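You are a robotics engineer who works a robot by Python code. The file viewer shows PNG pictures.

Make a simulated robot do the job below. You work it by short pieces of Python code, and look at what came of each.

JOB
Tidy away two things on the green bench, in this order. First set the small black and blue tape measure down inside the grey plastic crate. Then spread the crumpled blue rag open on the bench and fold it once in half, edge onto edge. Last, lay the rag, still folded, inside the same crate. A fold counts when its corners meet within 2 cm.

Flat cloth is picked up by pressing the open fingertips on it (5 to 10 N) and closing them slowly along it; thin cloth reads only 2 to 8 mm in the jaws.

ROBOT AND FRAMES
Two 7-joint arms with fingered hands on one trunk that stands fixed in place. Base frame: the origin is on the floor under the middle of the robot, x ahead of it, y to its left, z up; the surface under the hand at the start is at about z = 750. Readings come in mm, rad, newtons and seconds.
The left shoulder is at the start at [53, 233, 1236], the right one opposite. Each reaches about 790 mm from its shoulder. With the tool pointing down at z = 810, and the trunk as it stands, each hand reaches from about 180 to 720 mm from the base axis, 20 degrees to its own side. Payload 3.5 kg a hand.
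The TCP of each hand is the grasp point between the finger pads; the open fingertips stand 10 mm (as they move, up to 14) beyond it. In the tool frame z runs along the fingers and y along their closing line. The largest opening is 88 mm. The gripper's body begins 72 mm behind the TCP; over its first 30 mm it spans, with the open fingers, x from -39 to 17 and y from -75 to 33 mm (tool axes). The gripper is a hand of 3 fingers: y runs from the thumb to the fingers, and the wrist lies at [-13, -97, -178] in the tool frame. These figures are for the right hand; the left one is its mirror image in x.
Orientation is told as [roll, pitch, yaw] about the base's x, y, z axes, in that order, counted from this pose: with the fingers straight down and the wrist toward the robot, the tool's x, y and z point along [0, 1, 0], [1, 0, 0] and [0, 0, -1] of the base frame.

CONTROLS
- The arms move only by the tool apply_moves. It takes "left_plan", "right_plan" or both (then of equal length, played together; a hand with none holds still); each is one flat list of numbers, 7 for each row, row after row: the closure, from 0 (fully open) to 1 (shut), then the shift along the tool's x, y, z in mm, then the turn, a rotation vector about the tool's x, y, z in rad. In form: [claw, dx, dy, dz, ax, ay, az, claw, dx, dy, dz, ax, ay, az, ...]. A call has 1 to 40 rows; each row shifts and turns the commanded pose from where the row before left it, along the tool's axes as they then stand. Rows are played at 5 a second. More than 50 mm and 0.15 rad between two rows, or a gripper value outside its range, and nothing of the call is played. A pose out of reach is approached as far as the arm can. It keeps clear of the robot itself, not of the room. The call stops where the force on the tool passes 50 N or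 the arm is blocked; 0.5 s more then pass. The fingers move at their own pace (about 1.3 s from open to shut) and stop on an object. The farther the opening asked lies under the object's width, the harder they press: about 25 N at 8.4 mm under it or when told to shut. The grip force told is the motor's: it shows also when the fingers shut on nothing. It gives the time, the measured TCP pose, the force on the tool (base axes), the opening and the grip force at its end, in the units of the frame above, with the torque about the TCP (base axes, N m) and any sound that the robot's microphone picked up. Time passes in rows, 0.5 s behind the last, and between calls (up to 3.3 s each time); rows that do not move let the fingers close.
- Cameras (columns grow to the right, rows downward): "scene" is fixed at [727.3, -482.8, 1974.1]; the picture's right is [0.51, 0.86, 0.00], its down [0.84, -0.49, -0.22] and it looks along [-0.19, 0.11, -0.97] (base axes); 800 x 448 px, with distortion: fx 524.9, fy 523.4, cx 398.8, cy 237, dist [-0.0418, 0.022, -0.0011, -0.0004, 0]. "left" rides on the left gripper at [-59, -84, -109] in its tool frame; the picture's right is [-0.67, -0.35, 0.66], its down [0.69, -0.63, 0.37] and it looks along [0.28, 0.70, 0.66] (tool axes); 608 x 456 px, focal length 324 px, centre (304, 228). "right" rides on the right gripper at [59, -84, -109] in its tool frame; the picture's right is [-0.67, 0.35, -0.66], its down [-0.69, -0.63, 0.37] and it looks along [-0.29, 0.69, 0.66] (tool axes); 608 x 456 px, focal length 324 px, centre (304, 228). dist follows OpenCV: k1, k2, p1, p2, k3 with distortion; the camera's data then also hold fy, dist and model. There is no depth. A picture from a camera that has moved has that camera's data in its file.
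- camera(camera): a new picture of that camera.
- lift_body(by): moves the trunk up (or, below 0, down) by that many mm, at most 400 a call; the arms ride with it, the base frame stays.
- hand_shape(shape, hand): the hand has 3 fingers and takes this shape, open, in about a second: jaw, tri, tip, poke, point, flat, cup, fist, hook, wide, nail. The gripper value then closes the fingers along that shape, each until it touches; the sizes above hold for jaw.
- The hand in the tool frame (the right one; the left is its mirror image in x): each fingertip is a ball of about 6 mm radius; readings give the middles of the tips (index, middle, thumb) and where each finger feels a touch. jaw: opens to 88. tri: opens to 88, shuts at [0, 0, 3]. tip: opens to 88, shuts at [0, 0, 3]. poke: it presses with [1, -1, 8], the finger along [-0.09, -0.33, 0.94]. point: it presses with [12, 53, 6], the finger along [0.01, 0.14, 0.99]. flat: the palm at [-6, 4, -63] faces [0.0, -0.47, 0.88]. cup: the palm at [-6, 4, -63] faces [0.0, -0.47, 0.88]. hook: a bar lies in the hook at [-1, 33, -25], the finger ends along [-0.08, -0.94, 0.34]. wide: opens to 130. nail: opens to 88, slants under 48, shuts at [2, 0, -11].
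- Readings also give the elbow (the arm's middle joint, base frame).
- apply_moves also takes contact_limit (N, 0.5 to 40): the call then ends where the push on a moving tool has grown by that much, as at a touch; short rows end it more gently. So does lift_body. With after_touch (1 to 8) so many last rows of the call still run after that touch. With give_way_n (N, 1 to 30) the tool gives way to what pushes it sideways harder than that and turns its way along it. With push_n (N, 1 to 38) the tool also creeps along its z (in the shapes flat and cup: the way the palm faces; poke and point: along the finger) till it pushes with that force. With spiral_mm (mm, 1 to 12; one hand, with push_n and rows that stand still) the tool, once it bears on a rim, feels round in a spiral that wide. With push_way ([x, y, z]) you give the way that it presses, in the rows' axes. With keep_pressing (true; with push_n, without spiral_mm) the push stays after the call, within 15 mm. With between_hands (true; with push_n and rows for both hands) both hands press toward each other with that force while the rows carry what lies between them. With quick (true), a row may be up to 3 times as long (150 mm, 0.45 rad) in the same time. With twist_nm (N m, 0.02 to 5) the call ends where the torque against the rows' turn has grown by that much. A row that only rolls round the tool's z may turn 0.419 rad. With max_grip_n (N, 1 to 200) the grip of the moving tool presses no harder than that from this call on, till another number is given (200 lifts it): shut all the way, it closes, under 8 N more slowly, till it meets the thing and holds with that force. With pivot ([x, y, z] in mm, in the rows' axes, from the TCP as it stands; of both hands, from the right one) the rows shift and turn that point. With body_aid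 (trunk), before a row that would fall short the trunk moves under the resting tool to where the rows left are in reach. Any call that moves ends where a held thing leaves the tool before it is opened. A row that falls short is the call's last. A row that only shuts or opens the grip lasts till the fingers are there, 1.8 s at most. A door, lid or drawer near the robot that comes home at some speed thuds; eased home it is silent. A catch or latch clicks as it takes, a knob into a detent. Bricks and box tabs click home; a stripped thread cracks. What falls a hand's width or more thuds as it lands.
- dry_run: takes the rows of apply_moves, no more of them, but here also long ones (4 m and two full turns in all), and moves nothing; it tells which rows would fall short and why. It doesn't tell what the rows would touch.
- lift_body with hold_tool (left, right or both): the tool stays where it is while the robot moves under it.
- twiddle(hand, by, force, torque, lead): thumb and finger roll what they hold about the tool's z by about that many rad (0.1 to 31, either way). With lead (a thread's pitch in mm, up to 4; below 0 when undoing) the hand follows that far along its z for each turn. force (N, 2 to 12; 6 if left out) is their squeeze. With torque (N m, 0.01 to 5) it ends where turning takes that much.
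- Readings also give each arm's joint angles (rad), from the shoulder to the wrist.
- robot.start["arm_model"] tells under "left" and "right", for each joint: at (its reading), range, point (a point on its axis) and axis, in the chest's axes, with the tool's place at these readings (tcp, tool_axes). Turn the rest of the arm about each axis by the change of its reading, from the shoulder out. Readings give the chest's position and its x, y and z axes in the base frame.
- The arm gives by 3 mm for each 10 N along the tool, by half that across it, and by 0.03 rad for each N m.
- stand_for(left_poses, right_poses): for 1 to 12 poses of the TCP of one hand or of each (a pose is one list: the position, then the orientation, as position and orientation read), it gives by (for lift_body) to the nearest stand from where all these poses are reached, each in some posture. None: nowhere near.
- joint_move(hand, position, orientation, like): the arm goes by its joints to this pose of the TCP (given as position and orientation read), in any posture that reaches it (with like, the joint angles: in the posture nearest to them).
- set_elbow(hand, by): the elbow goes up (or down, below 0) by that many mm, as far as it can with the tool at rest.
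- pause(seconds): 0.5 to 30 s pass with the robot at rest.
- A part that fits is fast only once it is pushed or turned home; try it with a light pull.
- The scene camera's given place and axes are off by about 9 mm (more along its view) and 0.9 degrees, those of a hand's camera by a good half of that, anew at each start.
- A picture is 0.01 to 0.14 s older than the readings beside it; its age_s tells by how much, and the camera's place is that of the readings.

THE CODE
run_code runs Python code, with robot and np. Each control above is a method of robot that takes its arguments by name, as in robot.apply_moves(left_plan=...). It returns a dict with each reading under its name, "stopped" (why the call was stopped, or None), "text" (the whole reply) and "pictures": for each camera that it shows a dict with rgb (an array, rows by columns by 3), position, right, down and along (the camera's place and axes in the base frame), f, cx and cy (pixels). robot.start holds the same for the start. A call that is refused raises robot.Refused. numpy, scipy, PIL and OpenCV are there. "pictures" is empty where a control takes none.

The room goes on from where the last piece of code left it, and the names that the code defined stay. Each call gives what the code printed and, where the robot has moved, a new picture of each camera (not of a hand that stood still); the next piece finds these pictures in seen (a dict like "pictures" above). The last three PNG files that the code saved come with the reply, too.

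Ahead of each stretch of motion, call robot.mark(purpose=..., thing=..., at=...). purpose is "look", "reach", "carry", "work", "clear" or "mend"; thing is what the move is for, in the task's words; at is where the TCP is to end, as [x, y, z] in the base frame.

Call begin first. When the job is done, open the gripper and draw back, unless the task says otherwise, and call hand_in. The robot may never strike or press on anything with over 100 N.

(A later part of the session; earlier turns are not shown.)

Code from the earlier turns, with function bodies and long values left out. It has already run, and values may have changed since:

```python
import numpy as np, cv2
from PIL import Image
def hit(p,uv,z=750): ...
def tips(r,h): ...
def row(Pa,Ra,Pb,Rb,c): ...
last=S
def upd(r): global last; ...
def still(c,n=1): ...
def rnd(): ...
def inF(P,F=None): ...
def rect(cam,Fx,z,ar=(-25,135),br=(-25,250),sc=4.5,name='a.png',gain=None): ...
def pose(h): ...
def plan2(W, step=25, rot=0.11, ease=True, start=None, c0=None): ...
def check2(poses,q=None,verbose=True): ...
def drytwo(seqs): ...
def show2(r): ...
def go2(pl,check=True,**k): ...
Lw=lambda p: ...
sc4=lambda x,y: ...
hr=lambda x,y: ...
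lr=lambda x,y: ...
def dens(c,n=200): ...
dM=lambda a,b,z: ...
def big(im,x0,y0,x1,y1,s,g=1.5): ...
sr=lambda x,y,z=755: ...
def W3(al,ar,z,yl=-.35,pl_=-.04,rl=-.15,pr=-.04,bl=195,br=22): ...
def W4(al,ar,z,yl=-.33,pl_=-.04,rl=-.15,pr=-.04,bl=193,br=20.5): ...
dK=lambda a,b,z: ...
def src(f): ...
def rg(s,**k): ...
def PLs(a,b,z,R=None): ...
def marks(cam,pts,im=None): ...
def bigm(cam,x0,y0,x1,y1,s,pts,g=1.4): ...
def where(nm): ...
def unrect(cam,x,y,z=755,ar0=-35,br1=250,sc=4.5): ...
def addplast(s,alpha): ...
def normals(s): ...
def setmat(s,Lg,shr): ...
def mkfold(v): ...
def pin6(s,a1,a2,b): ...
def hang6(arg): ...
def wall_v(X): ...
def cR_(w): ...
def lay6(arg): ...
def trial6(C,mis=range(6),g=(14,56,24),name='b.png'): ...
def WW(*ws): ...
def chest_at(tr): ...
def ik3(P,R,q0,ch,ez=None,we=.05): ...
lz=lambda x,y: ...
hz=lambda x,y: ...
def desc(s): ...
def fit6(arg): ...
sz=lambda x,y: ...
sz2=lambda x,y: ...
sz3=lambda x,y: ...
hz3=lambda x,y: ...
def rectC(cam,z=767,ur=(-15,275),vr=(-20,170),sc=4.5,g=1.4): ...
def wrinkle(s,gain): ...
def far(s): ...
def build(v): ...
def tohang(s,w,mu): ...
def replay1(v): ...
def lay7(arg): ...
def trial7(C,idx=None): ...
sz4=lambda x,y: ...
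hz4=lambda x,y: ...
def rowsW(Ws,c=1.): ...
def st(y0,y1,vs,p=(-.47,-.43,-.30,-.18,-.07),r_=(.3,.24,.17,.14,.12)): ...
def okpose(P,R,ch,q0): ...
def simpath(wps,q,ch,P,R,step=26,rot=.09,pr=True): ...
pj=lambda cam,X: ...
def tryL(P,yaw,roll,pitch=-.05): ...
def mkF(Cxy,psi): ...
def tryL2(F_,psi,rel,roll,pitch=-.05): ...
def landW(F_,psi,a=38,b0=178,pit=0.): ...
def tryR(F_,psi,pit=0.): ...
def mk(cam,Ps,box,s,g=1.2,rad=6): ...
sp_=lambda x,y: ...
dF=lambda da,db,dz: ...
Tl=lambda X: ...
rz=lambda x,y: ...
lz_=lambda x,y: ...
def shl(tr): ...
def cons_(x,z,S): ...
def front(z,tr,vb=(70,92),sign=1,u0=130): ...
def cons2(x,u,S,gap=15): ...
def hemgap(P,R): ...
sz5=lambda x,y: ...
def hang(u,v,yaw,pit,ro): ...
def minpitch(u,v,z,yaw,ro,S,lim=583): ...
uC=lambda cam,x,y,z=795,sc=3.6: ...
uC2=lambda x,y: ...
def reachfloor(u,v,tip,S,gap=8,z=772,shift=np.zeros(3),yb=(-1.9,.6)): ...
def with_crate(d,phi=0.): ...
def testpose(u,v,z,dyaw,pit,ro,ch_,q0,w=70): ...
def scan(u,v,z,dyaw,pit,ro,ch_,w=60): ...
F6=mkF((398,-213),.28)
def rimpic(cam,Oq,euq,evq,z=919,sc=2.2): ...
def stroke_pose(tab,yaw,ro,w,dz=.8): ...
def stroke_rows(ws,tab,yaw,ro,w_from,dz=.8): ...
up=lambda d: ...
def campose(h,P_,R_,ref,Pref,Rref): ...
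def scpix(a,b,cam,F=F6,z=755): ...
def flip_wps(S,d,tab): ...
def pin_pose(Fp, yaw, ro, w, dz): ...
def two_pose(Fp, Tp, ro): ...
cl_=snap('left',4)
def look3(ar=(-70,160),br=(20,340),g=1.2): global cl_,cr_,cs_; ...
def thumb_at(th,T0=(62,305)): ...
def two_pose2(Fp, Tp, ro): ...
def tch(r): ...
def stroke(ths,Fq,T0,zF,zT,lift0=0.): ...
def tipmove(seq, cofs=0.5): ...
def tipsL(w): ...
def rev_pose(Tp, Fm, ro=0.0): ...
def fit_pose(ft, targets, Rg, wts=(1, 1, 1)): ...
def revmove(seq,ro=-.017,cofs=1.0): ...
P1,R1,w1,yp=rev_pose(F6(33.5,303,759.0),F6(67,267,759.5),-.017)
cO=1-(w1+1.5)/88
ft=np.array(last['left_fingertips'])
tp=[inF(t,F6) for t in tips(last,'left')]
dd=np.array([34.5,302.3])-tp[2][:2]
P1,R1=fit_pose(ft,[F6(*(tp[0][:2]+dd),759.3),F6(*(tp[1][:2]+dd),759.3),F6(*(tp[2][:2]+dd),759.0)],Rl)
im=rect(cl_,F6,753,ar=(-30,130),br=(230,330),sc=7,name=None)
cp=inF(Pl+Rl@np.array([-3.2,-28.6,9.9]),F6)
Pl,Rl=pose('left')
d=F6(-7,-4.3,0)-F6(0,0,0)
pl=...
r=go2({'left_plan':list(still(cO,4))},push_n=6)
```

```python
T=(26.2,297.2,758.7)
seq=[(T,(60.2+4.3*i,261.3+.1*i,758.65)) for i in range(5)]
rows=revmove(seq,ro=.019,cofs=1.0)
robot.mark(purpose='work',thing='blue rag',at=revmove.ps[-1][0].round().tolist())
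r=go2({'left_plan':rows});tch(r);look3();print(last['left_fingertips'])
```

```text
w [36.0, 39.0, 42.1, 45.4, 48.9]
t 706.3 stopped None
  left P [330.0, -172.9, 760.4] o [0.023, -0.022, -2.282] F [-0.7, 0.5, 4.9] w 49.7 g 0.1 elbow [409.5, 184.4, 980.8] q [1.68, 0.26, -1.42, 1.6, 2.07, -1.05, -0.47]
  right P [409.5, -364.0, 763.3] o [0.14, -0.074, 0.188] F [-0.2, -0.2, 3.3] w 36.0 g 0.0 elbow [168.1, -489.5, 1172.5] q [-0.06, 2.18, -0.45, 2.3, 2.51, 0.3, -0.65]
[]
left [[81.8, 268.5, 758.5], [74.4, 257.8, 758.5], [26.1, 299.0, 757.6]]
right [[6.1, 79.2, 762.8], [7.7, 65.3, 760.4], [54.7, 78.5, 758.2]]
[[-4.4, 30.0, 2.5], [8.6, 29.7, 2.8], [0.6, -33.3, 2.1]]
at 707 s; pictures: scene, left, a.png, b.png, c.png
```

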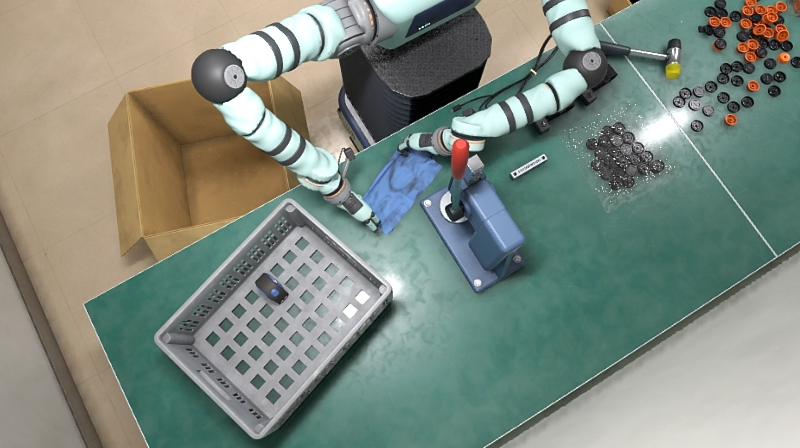

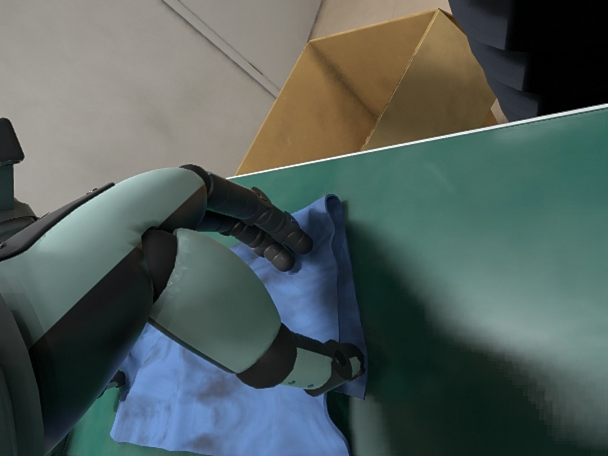

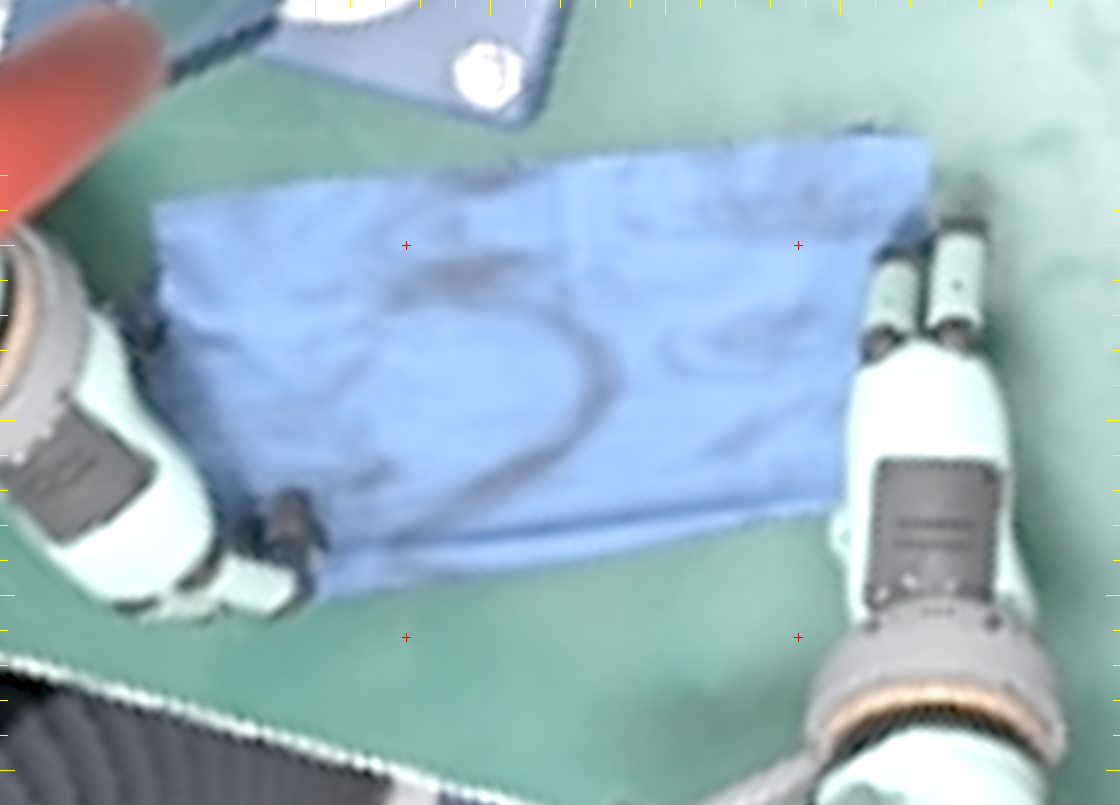

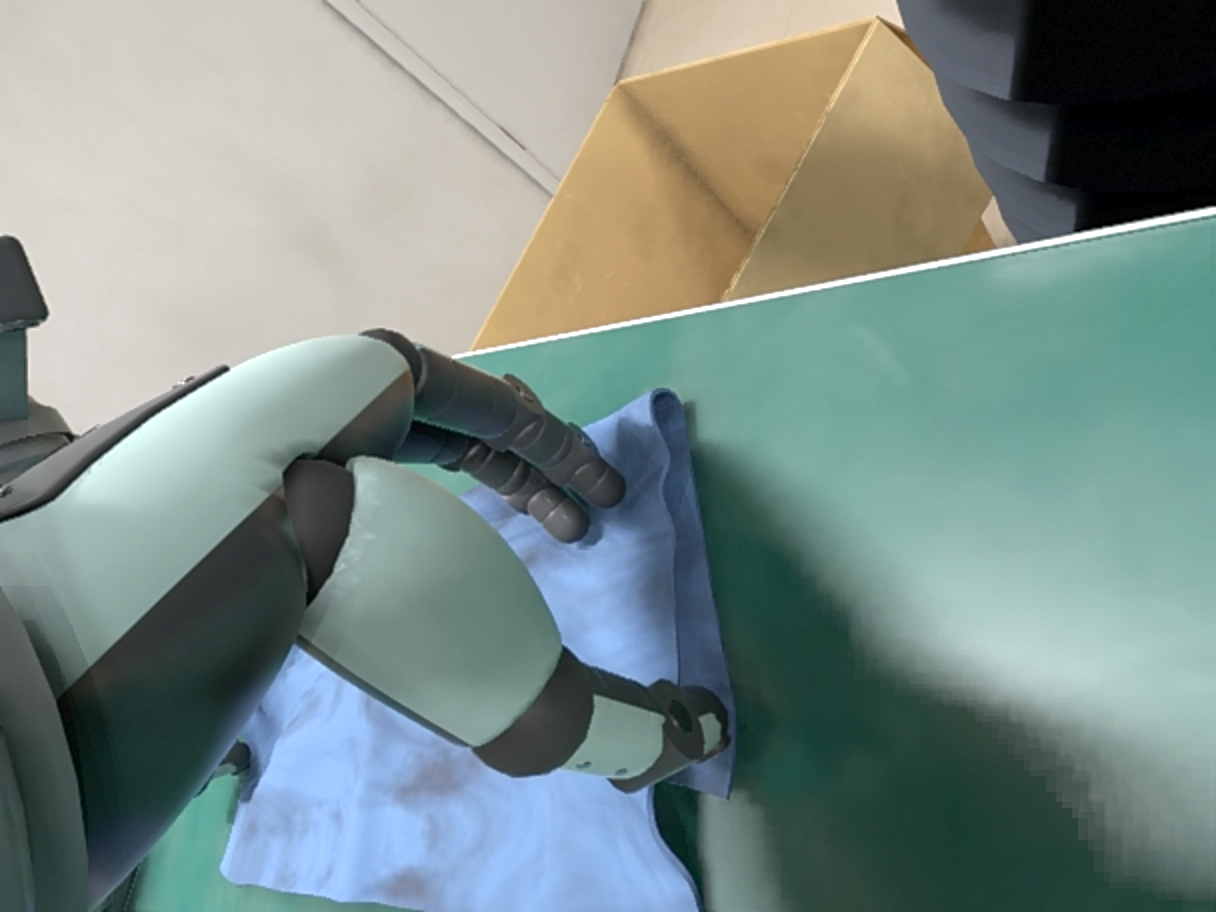

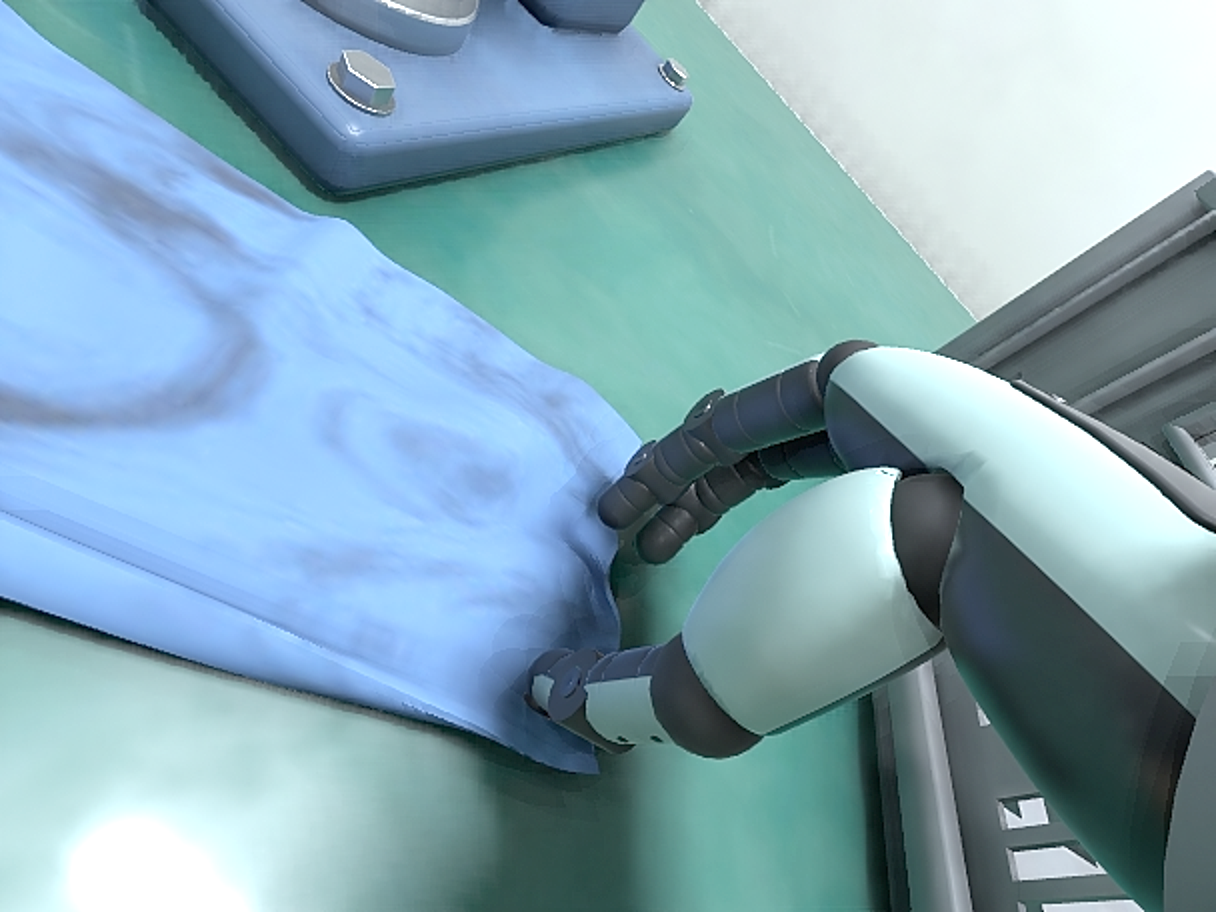

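```python
r=robot.pause(seconds=1.0);upd(r);show2(r)
def share(r,h='left'):
    F_=np.array(r[h+'_ft_force']);M=np.array(r[h+'_moment'])*1000;P_,R_=pose(h);tp=tips(r,h)-P_;tp[:,2]-=6.5
    fm=(tp[0]+tp[1])/2;th=tp[2];u=(fm-th);u[2]=0;L=np.linalg.norm(u);u/=L;n=np.cross([0,0,1],u)
    Mt=M-np.cross(th,F_)  # about thumb contact
    Nf=-(Mt@n)/L
    print('F',F_,'M',M,'fingers N',round(Nf,1),'thumb N',round(F_[2]-Nf,1))
share(r);share(r,'right')
im=rect(cl_,F6,753,ar=(-30,130),br=(230,330),sc=7,name=None)
for p in [inF(t,F6) for t in tips(last,'left')]: cv2.drawMarker(im,(int((330-p[1])*7),int((p[0]+30)*7)),(255,0,0),cv2.MARKER_CROSS,11,1)
Image.fromarray(im).save('c.png')
```

```text
t 707.5 stopped None
  left P [332.0, -173.2, 760.9] o [0.024, -0.021, -2.283] F [1.2, 1.2, 5.6] w 41.0 g 3.0 elbow [409.1, 180.2, 980.5] q [1.68, 0.26, -1.42, 1.6, 2.07, -1.06, -0.47]
  right P [409.5, -363.8, 763.4] o [0.14, -0.074, 0.188] F [0.1, -0.8, 1.8] w 36.1 g 0.0 elbow [168.1, -489.5, 1172.5] q [-0.06, 2.18, -0.45, 2.3, 2.51, 0.3, -0.65]
F [1.2 1.2 5.6] M [ 140. -100.   20.] fingers N -0.1 thumb N 5.7
F [ 0.1 -0.8  1.8] M [-30.  40. -20.] fingers N 0.0 thumb N 1.8
at 708 s; pictures: scene, left, c.png
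```

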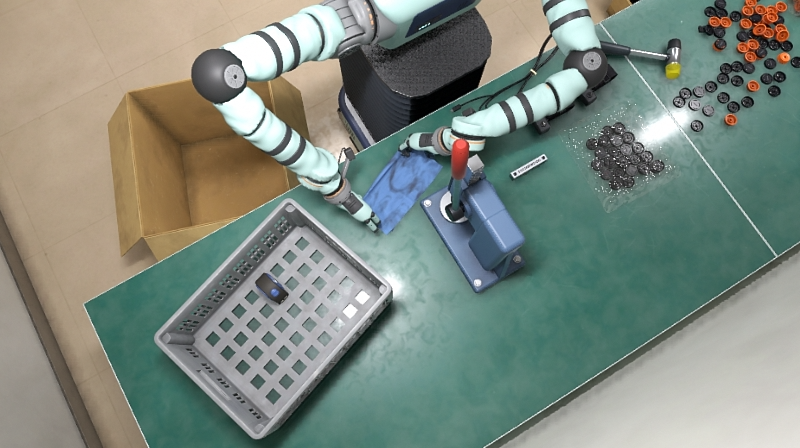

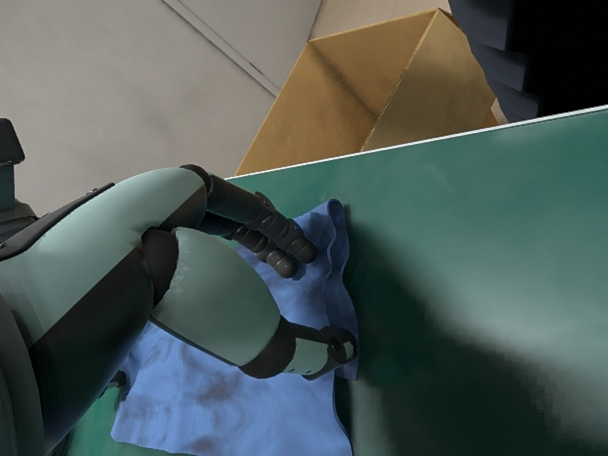

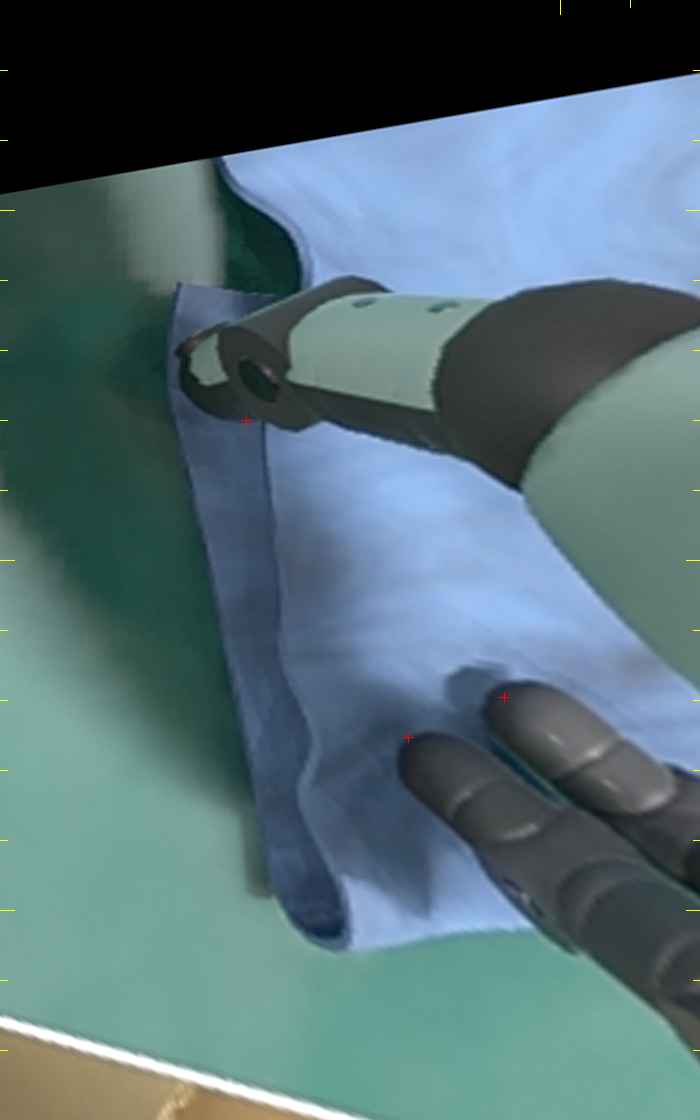

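```python
Pl,Rl=pose('left')
P1,R1,w1,yp=rev_pose(F6(27,299.5,764.0),F6(60,263,762.3),.0);print(w1,yp)
cO=1-(w1+1.5)/88;c30=1-31/88
pl=plan2([{'left':(Pl+[0,0,7],Rl,1-44/88)},{'left':(P1+[0,0,3],R1,c30)}],step=4,rot=.07,ease=False,c0={'left':1-49/88})
Pa,Ra=plan2.poses['left'][-1]
rows=pl['left_plan']+list(still(c30,1))+[float(x) for x in row(Pa,Ra,P1,R1,cO)]+list(still(cO,1))
robot.mark(purpose='work',thing='blue rag',at=P1.round().tolist())
r=go2({'left_plan':rows});look3();print(last['left_fingertips'])
im=rect(cl_,F6,753,ar=(-30,130),br=(230,330),sc=7,name=None)
for p in [inF(t,F6) for t in tips(last,'left')]: cv2.drawMarker(im,(int((330-p[1])*7),int((p[0]+30)*7)),(255,0,0),cv2.MARKER_CROSS,11,1)
Image.fromarray(im).save('c.png')
```

```text
35.79491843676537 [-2.07  0.02]
t 709.7 stopped None
  left P [338.1, -171.1, 762.7] o [0.0, 0.013, -2.068] F [0.0, 0.3, 0.2] w 36.0 g 0.0 elbow [416.3, 189.1, 997.5] q [1.74, 0.3, -1.47, 1.68, 1.92, -0.94, -0.18]
  right P [409.5, -363.9, 763.2] o [0.14, -0.074, 0.188] F [0.1, 0.3, 1.9] w 36.7 g 0.1 elbow [168.1, -489.5, 1172.5] q [-0.06, 2.18, -0.45, 2.3, 2.51, 0.3, -0.65]
left [[66.4, 267.3, 759.8], [56.4, 257.8, 759.4], [28.9, 299.0, 760.9]]
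right [[6.1, 79.3, 762.7], [7.6, 65.4, 760.3], [54.9, 78.9, 759.4]]
[[-5.1, 24.0, 2.6], [8.7, 23.8, 3.0], [-0.6, -24.9, 2.1]]
at 710 s; pictures: scene, left, a.png, b.png, c.png
```

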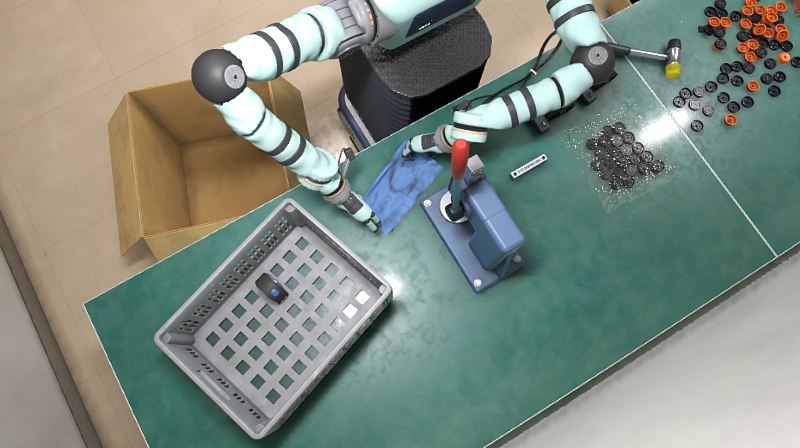

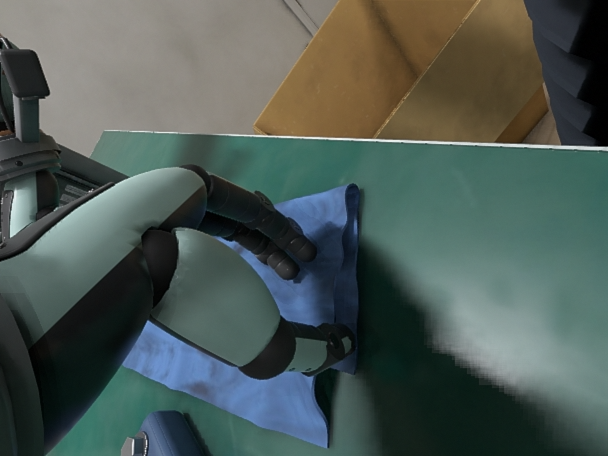

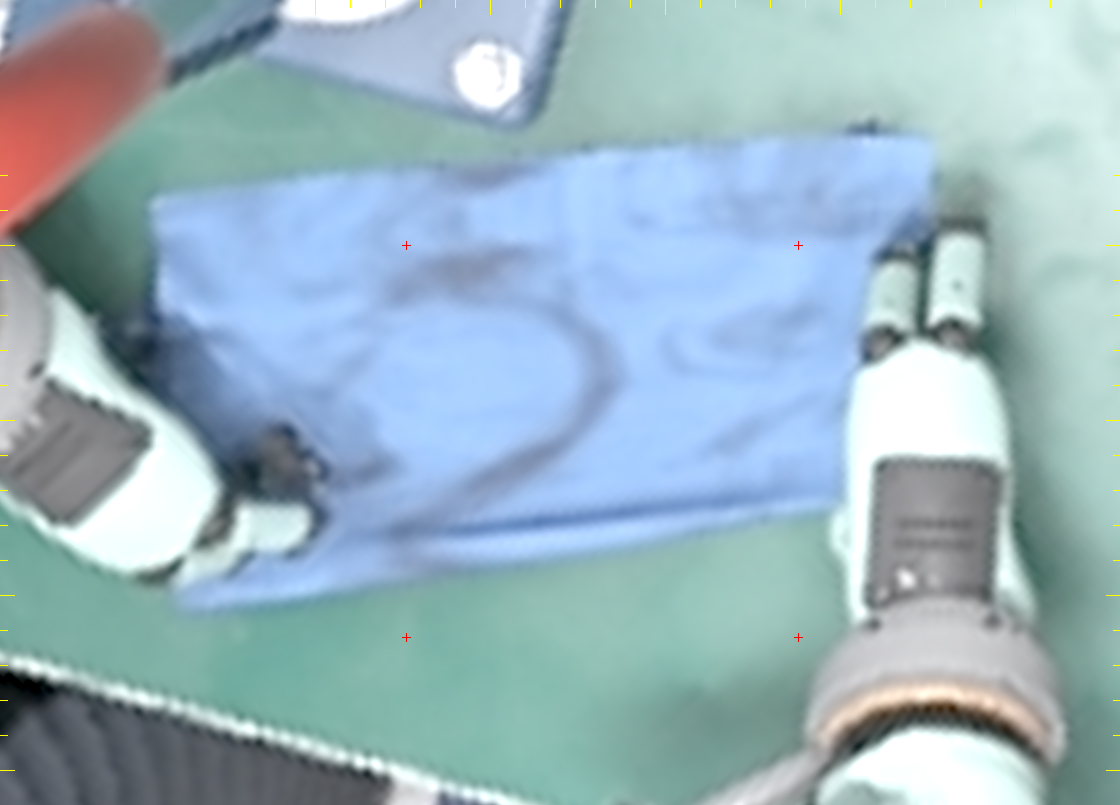

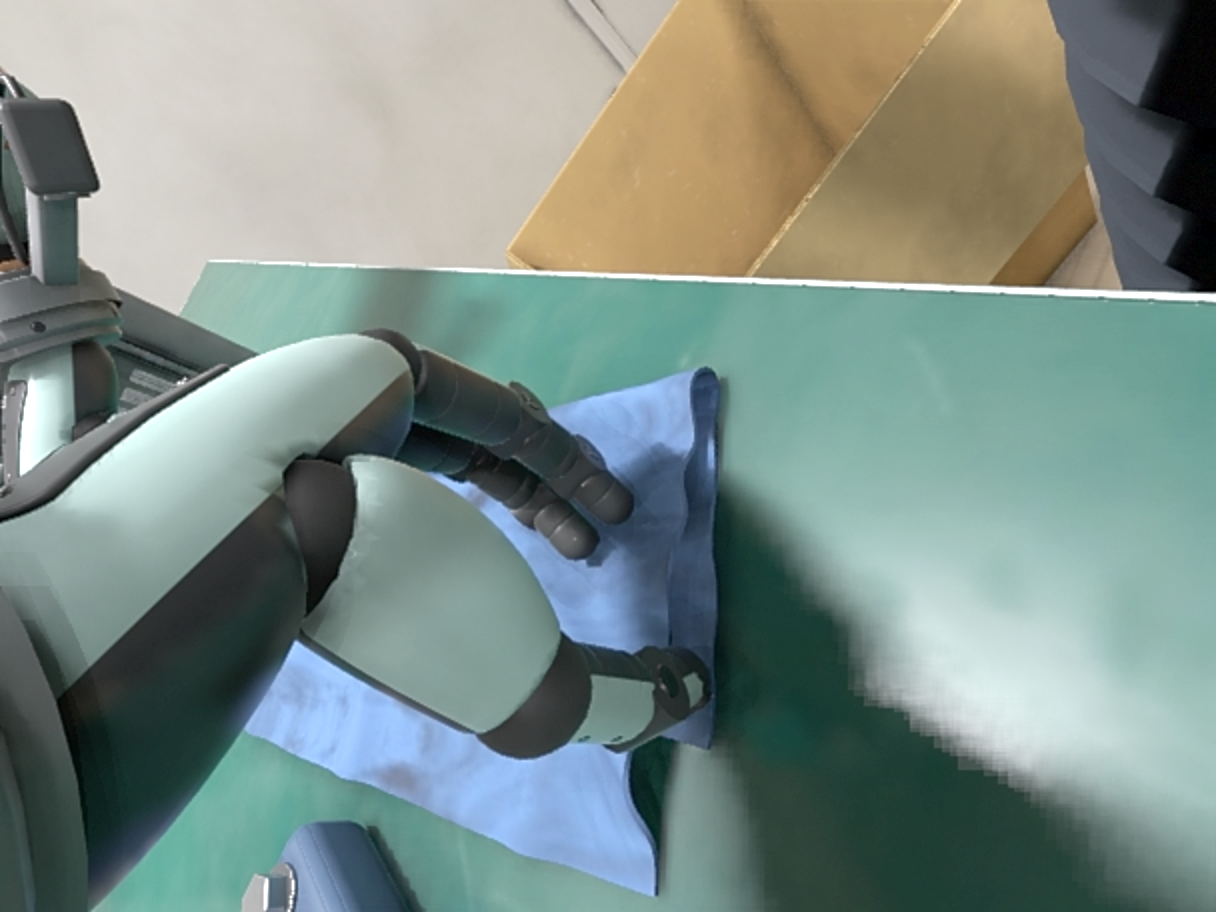

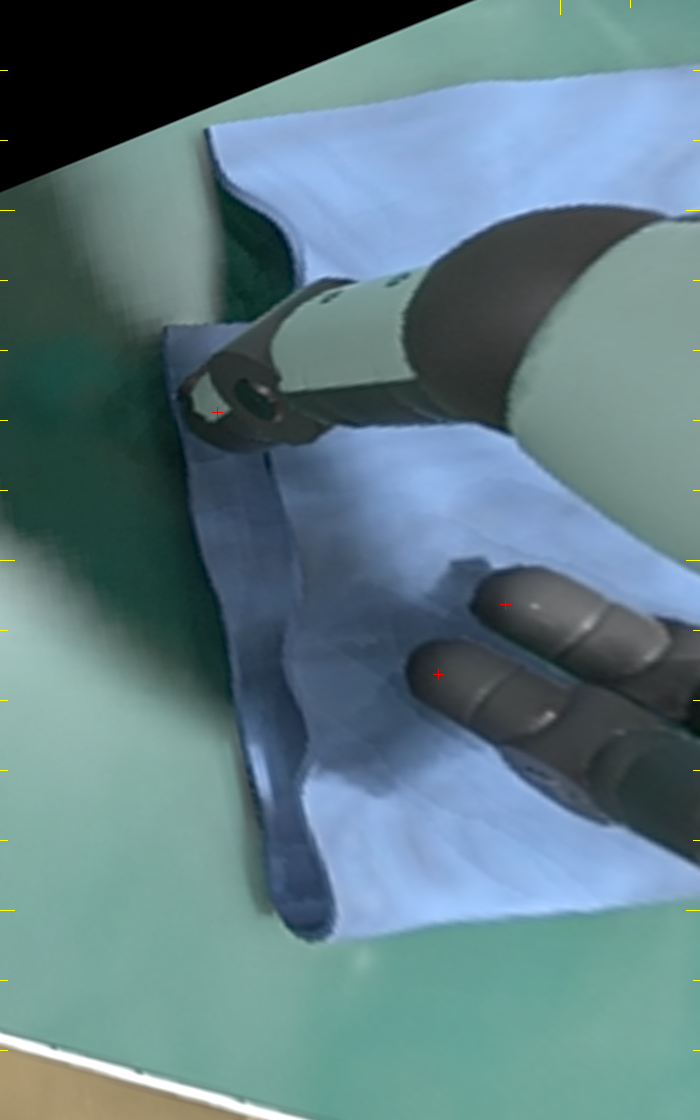

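```python
Pl,Rl=pose('left')
rows=[float(x) for x in row(Pl,Rl,Pl+[0,0,-1.5],Rl,cO)]+list(still(cO,4))
r=go2({'left_plan':rows},push_n=6);tch(r);share(r);print([inF(t,F6).tolist() for t in tips(last,'left')],last['left_fingertips'])
```

```text
t 711.2 stopped None
  left P [338.1, -169.6, 760.3] o [0.001, 0.004, -2.066] F [-0.3, 1.2, 8.2] w 36.3 g 0.1 elbow [415.9, 191.5, 996.1] q [1.72, 0.3, -1.47, 1.68, 1.91, -0.93, -0.19]
  right P [409.3, -362.5, 764.1] o [0.14, -0.074, 0.188] F [0.2, -0.3, 4.3] w 34.3 g 0.1 elbow [168.1, -489.5, 1172.5] q [-0.06, 2.18, -0.45, 2.3, 2.51, 0.3, -0.65]
[]
F [-0.3  1.2  8.2] M [-150.  120.  -20.] fingers N 8.2 thumb N 0.0
[[65.6, 268.8, 756.5], [56.0, 259.2, 757.2], [28.6, 300.5, 758.3]] [[-4.9, 23.7, 3.7], [8.7, 23.8, 3.0], [-0.6, -24.9, 2.1]]
at 711 s; pictures: scene
```

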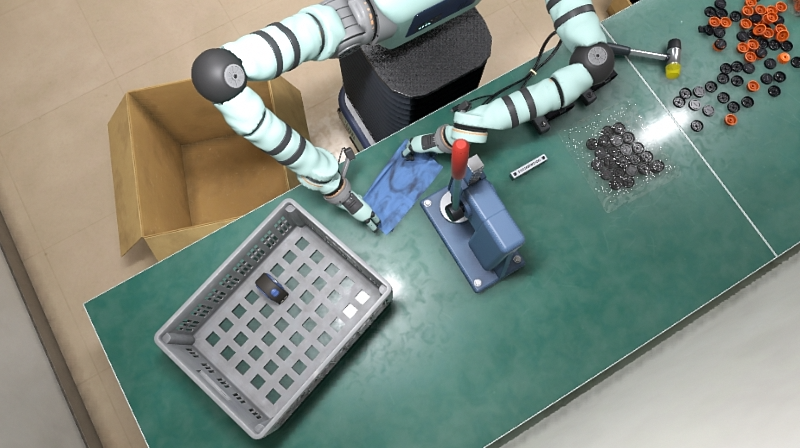

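```python
rows=revmove([((28.6,300.5,758.3),(60.8,264,756.85)),((27.2,299.2,757.75),(60.8,264,757.1))],ro=0.)
rows[0]=cO
r=go2({'left_plan':rows+list(still(cO,3))},push_n=6);tch(r);share(r);print([inF(t,F6).tolist() for t in tips(last,'left')],last['left_fingertips'])
```

```text
w [35.3, 35.2]
t 712.3 stopped None
  left P [338.9, -170.5, 760.2] o [-0.002, -0.013, -2.106] F [-0.3, 0.2, 6.0] w 37.8 g 0.1 elbow [416.1, 192.3, 988.6] q [1.7, 0.3, -1.45, 1.66, 1.96, -0.96, -0.27]
  right P [409.4, -362.2, 763.4] o [0.14, -0.074, 0.188] F [-0.9, -0.3, 2.5] w 36.9 g 0.0 elbow [167.3, -495.9, 1174.4] q [-0.06, 2.18, -0.45, 2.3, 2.51, 0.3, -0.65]
[]
F [-0.3  0.2  6. ] M [-180.   50.   20.] fingers N 6.6 thumb N -0.6
[[67.4, 267.4, 756.7], [56.9, 257.7, 758.0], [27.4, 298.7, 757.8]] [[-5.3, 25.7, 3.8], [9.0, 24.7, 2.5], [-0.6, -24.9, 2.1]]
at 712 s; pictures: scene
```

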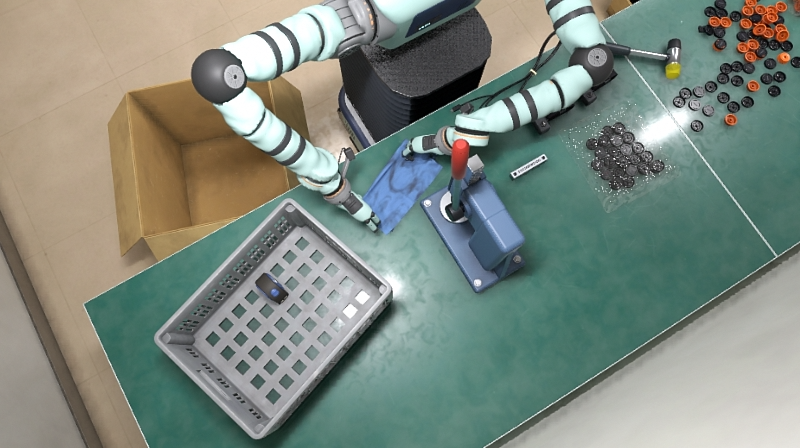

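```python
rows=revmove([((27.4,298.7,757.8),(62,262.5,757.3)),((27.4,298.7,757.2),(62,262.5,757.45))],ro=0.)
rows[0]=cO
r=go2({'left_plan':rows+list(still(cO,3))},push_n=6);tch(r);share(r);print([inF(t,F6).tolist() for t in tips(last,'left')],last['left_fingertips'])
```

```text
w [36.6, 36.6]
t 713.5 stopped None
  left P [340.2, -171.1, 760.3] o [-0.003, -0.02, -2.107] F [0.1, 0.3, 6.5] w 37.8 g 0.0 elbow [413.1, 194.1, 989.5] q [1.7, 0.3, -1.45, 1.66, 1.96, -0.95, -0.27]
  right P [409.2, -362.3, 763.4] o [0.14, -0.074, 0.188] F [-0.1, 0.3, 1.5] w 36.4 g 0.1 elbow [167.3, -495.9, 1174.4] q [-0.06, 2.18, -0.45, 2.3, 2.51, 0.3, -0.65]
[]
F [0.1 0.3 6.5] M [170. -90. -50.] fingers N -0.6 thumb N 7.1
[[66.4, 266.5, 757.0], [55.8, 256.7, 758.3], [26.0, 296.9, 757.4]] [[-5.3, 25.7, 3.8], [9.0, 24.7, 2.5], [0.2, -24.6, 2.4]]
at 713 s; pictures: scene
```

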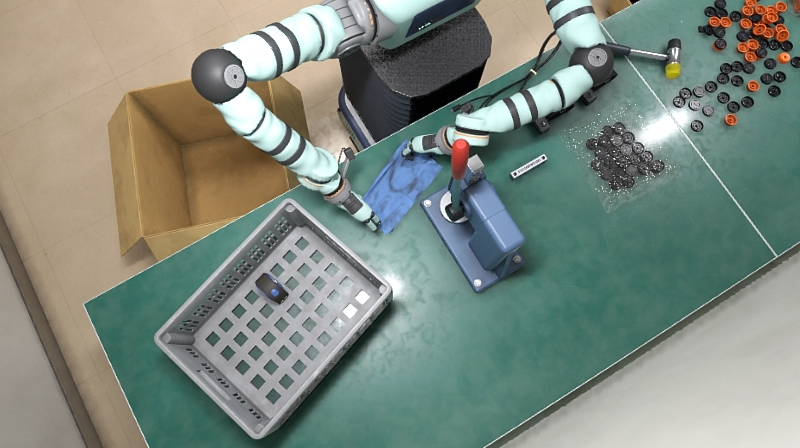

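```python
seq=[((26.0,296.9,757.4),(61.1,261.6,757.65))]+[((26.0+.3*min(i,3),296.9+.5*min(i,3),757.55),(61.1+4.3*i,261.6+.2*i,757.4)) for i in range(1,5)]
rows=revmove(seq,ro=0.,cofs=2.5)
robot.mark(purpose='work',thing='blue rag',at=revmove.ps[-1][0].round().tolist())
r=go2({'left_plan':rows},push_n=5);tch(r);share(r);look3();print(last['left_fingertips'])
```

```text
w [36.3, 39.4, 42.7, 46.0, 49.3]
t 714.8 stopped None
  left P [330.2, -171.7, 760.6] o [-0.004, -0.014, -2.272] F [0.9, 0.2, 3.1] w 55.8 g 8.5 elbow [409.8, 178.5, 980.4] q [1.68, 0.25, -1.42, 1.6, 2.09, -1.07, -0.45]
  right P [409.4, -362.0, 763.7] o [0.14, -0.074, 0.188] F [-0.2, 0.3, 1.7] w 36.1 g 0.0 elbow [169.2, -492.8, 1173.8] q [-0.06, 2.18, -0.45, 2.3, 2.51, 0.3, -0.65]
[]
F [0.9 0.2 3.1] M [-80.  40.  50.] fingers N 2.9 thumb N 0.2
left [[86.3, 267.8, 758.7], [76.5, 256.1, 757.9], [23.8, 303.9, 758.1]]
right [[5.7, 81.2, 763.2], [7.2, 67.3, 760.8], [54.8, 80.2, 760.4]]
[[-5.9, 35.2, 2.4], [9.3, 33.5, 3.1], [-1.2, -36.9, 2.0]]
at 716 s; pictures: scene, left, a.png, b.png, c.png
```

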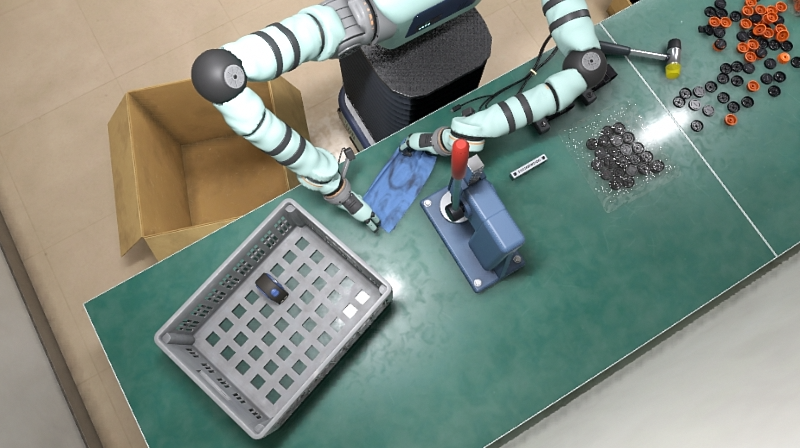

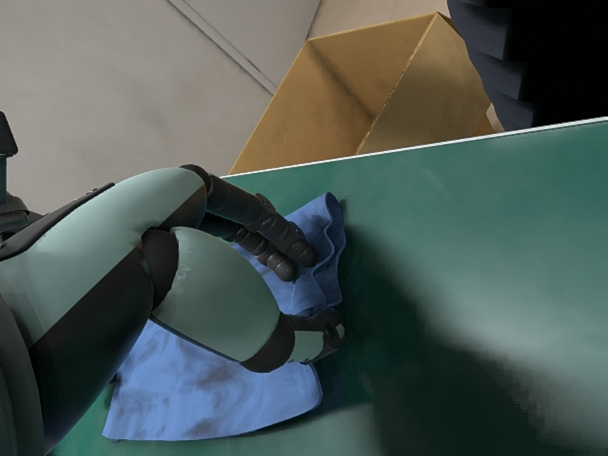

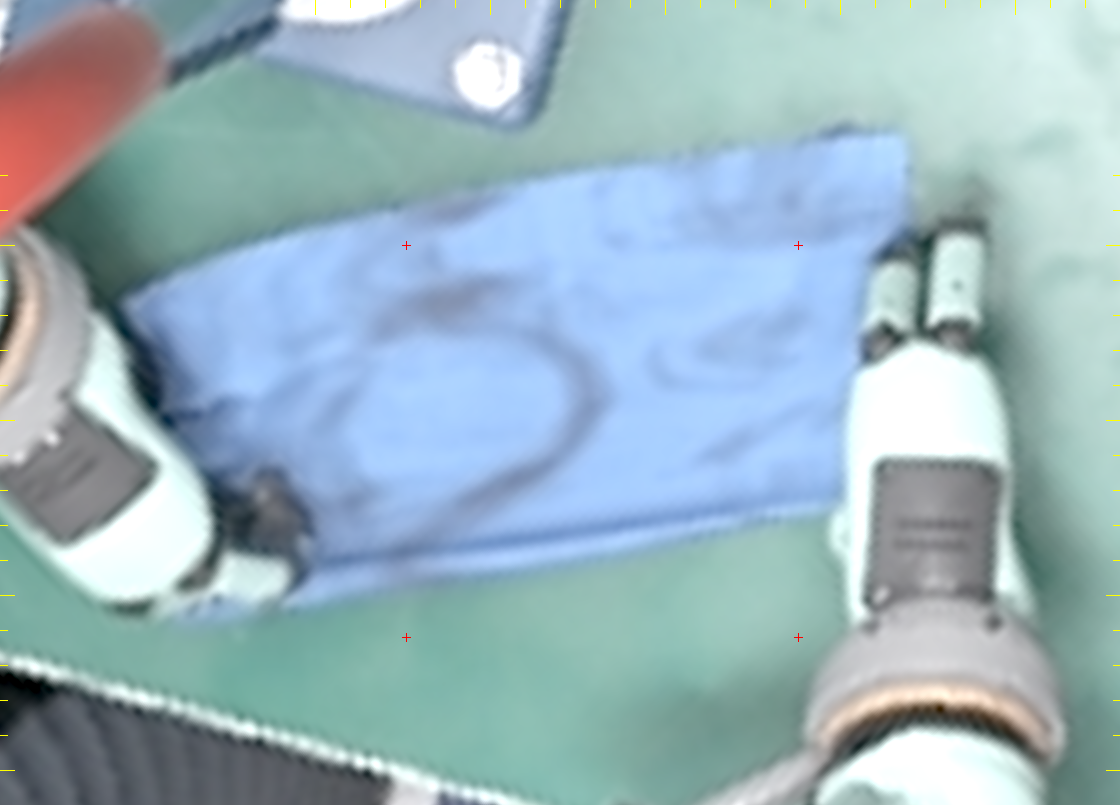

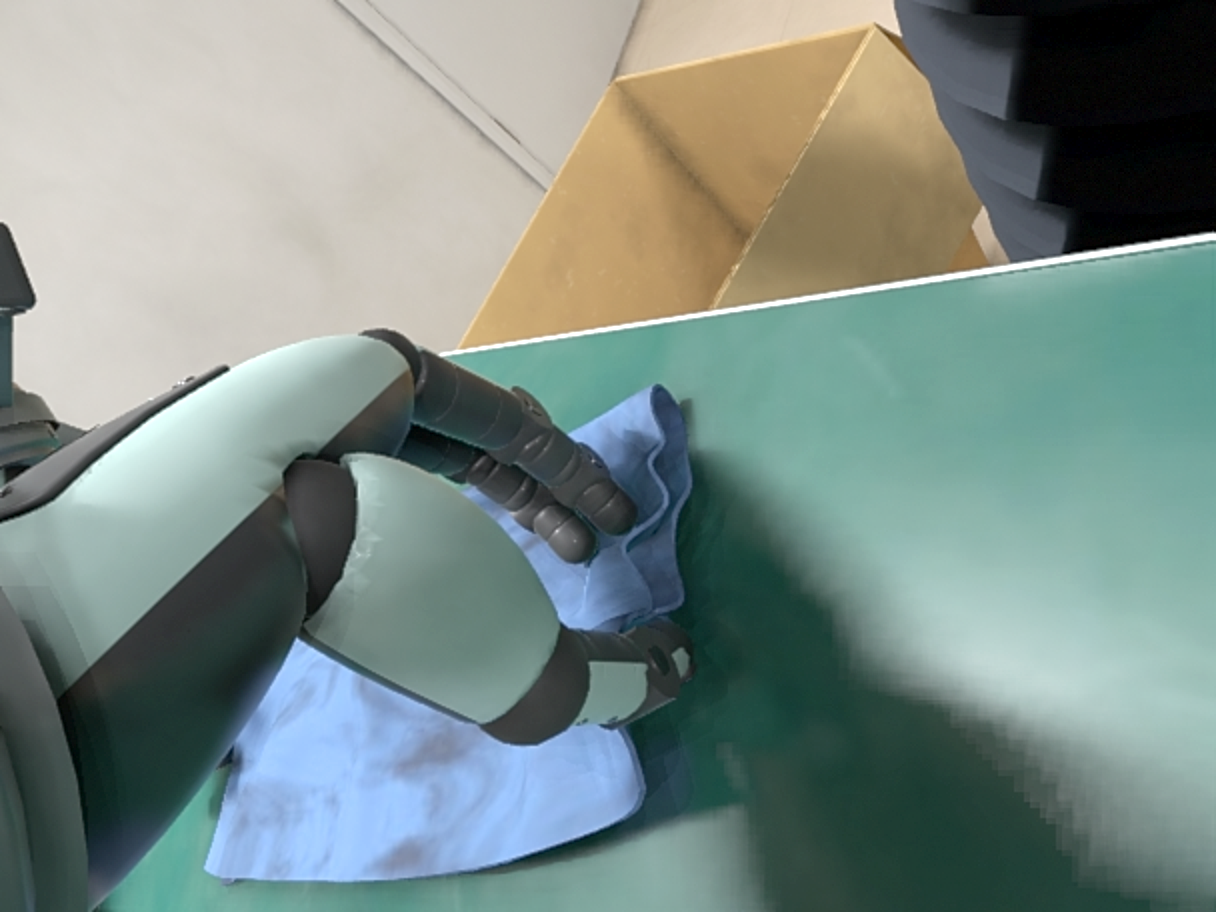

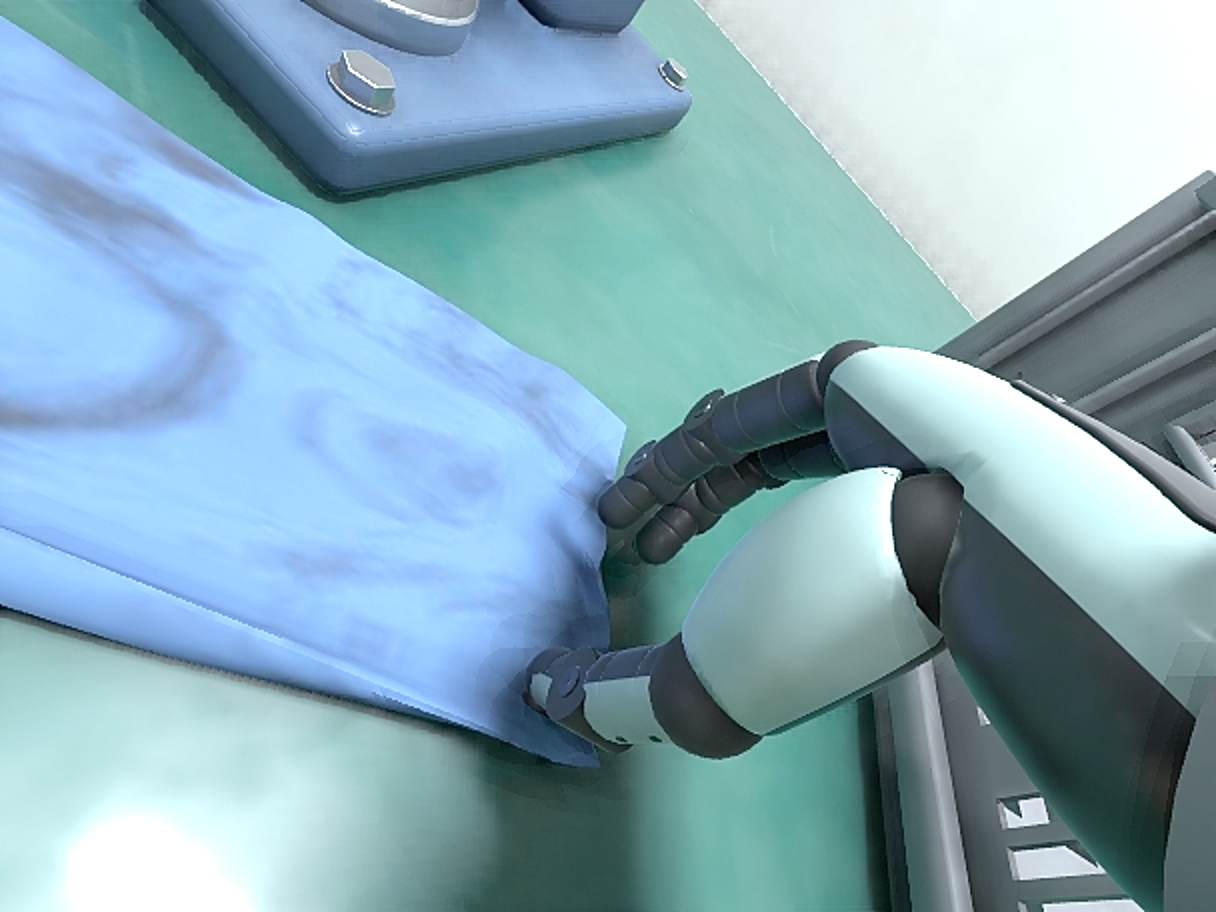

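```python
Pl,Rl=pose('left');c56=1-58/88
pl=plan2([{'left':(Pl+[0,0,8],Rl,c56)},{'left':(Pl+[-6,8,45],Rl,c56)}],step=9,rot=.07,ease=False);check2(plan2.poses)
robot.mark(purpose='mend',thing='blue rag',at=(Pl+[-6,8,45]).round().tolist())
r=go2(pl);look3()
rect(cl_,F6,753,ar=(-30,150),br=(200,340),sc=5,name='c.png');
```

```text
ik,Lpress,Robst,LR [(0, 33, 37, 109), (0, 34, 37, 107), (0, 35, 37, 105), (0, 37, 37, 105), (0, 39, 37, 105), (0, 42, 37, 107)] 
 elbows {'left': [418.0, 189.0, 1008.0], 'right': [170.0, -493.0, 1174.0]} {'left': [1.76, 0.3, -1.37, 1.67, 2.15, -1.1, -0.38], 'right': [-0.06, 2.18, -0.45, 2.3, 2.51, 0.3, -0.65]}
t 717.2 stopped None
  left P [324.0, -163.9, 804.6] o [-0.003, -0.008, -2.27] F [-0.2, 0.4, 0.1] w 58.2 g 0.0 elbow [414.5, 189.5, 1009.7] q [1.76, 0.31, -1.37, 1.69, 2.14, -1.1, -0.36]
  right P [409.9, -362.4, 763.4] o [0.14, -0.073, 0.187] F [0.7, -0.3, 4.3] w 33.9 g 0.0 elbow [169.2, -492.8, 1173.8] q [-0.06, 2.19, -0.45, 2.3, 2.51, 0.3, -0.65]
left [[89.1, 276.1, 800.6], [81.7, 265.0, 802.4], [27.6, 311.8, 801.5]]
right [[5.3, 80.6, 762.8], [6.8, 66.7, 760.4], [54.2, 79.6, 758.1]]
at 717 s; pictures: scene, left, a.png, b.png, c.png
```

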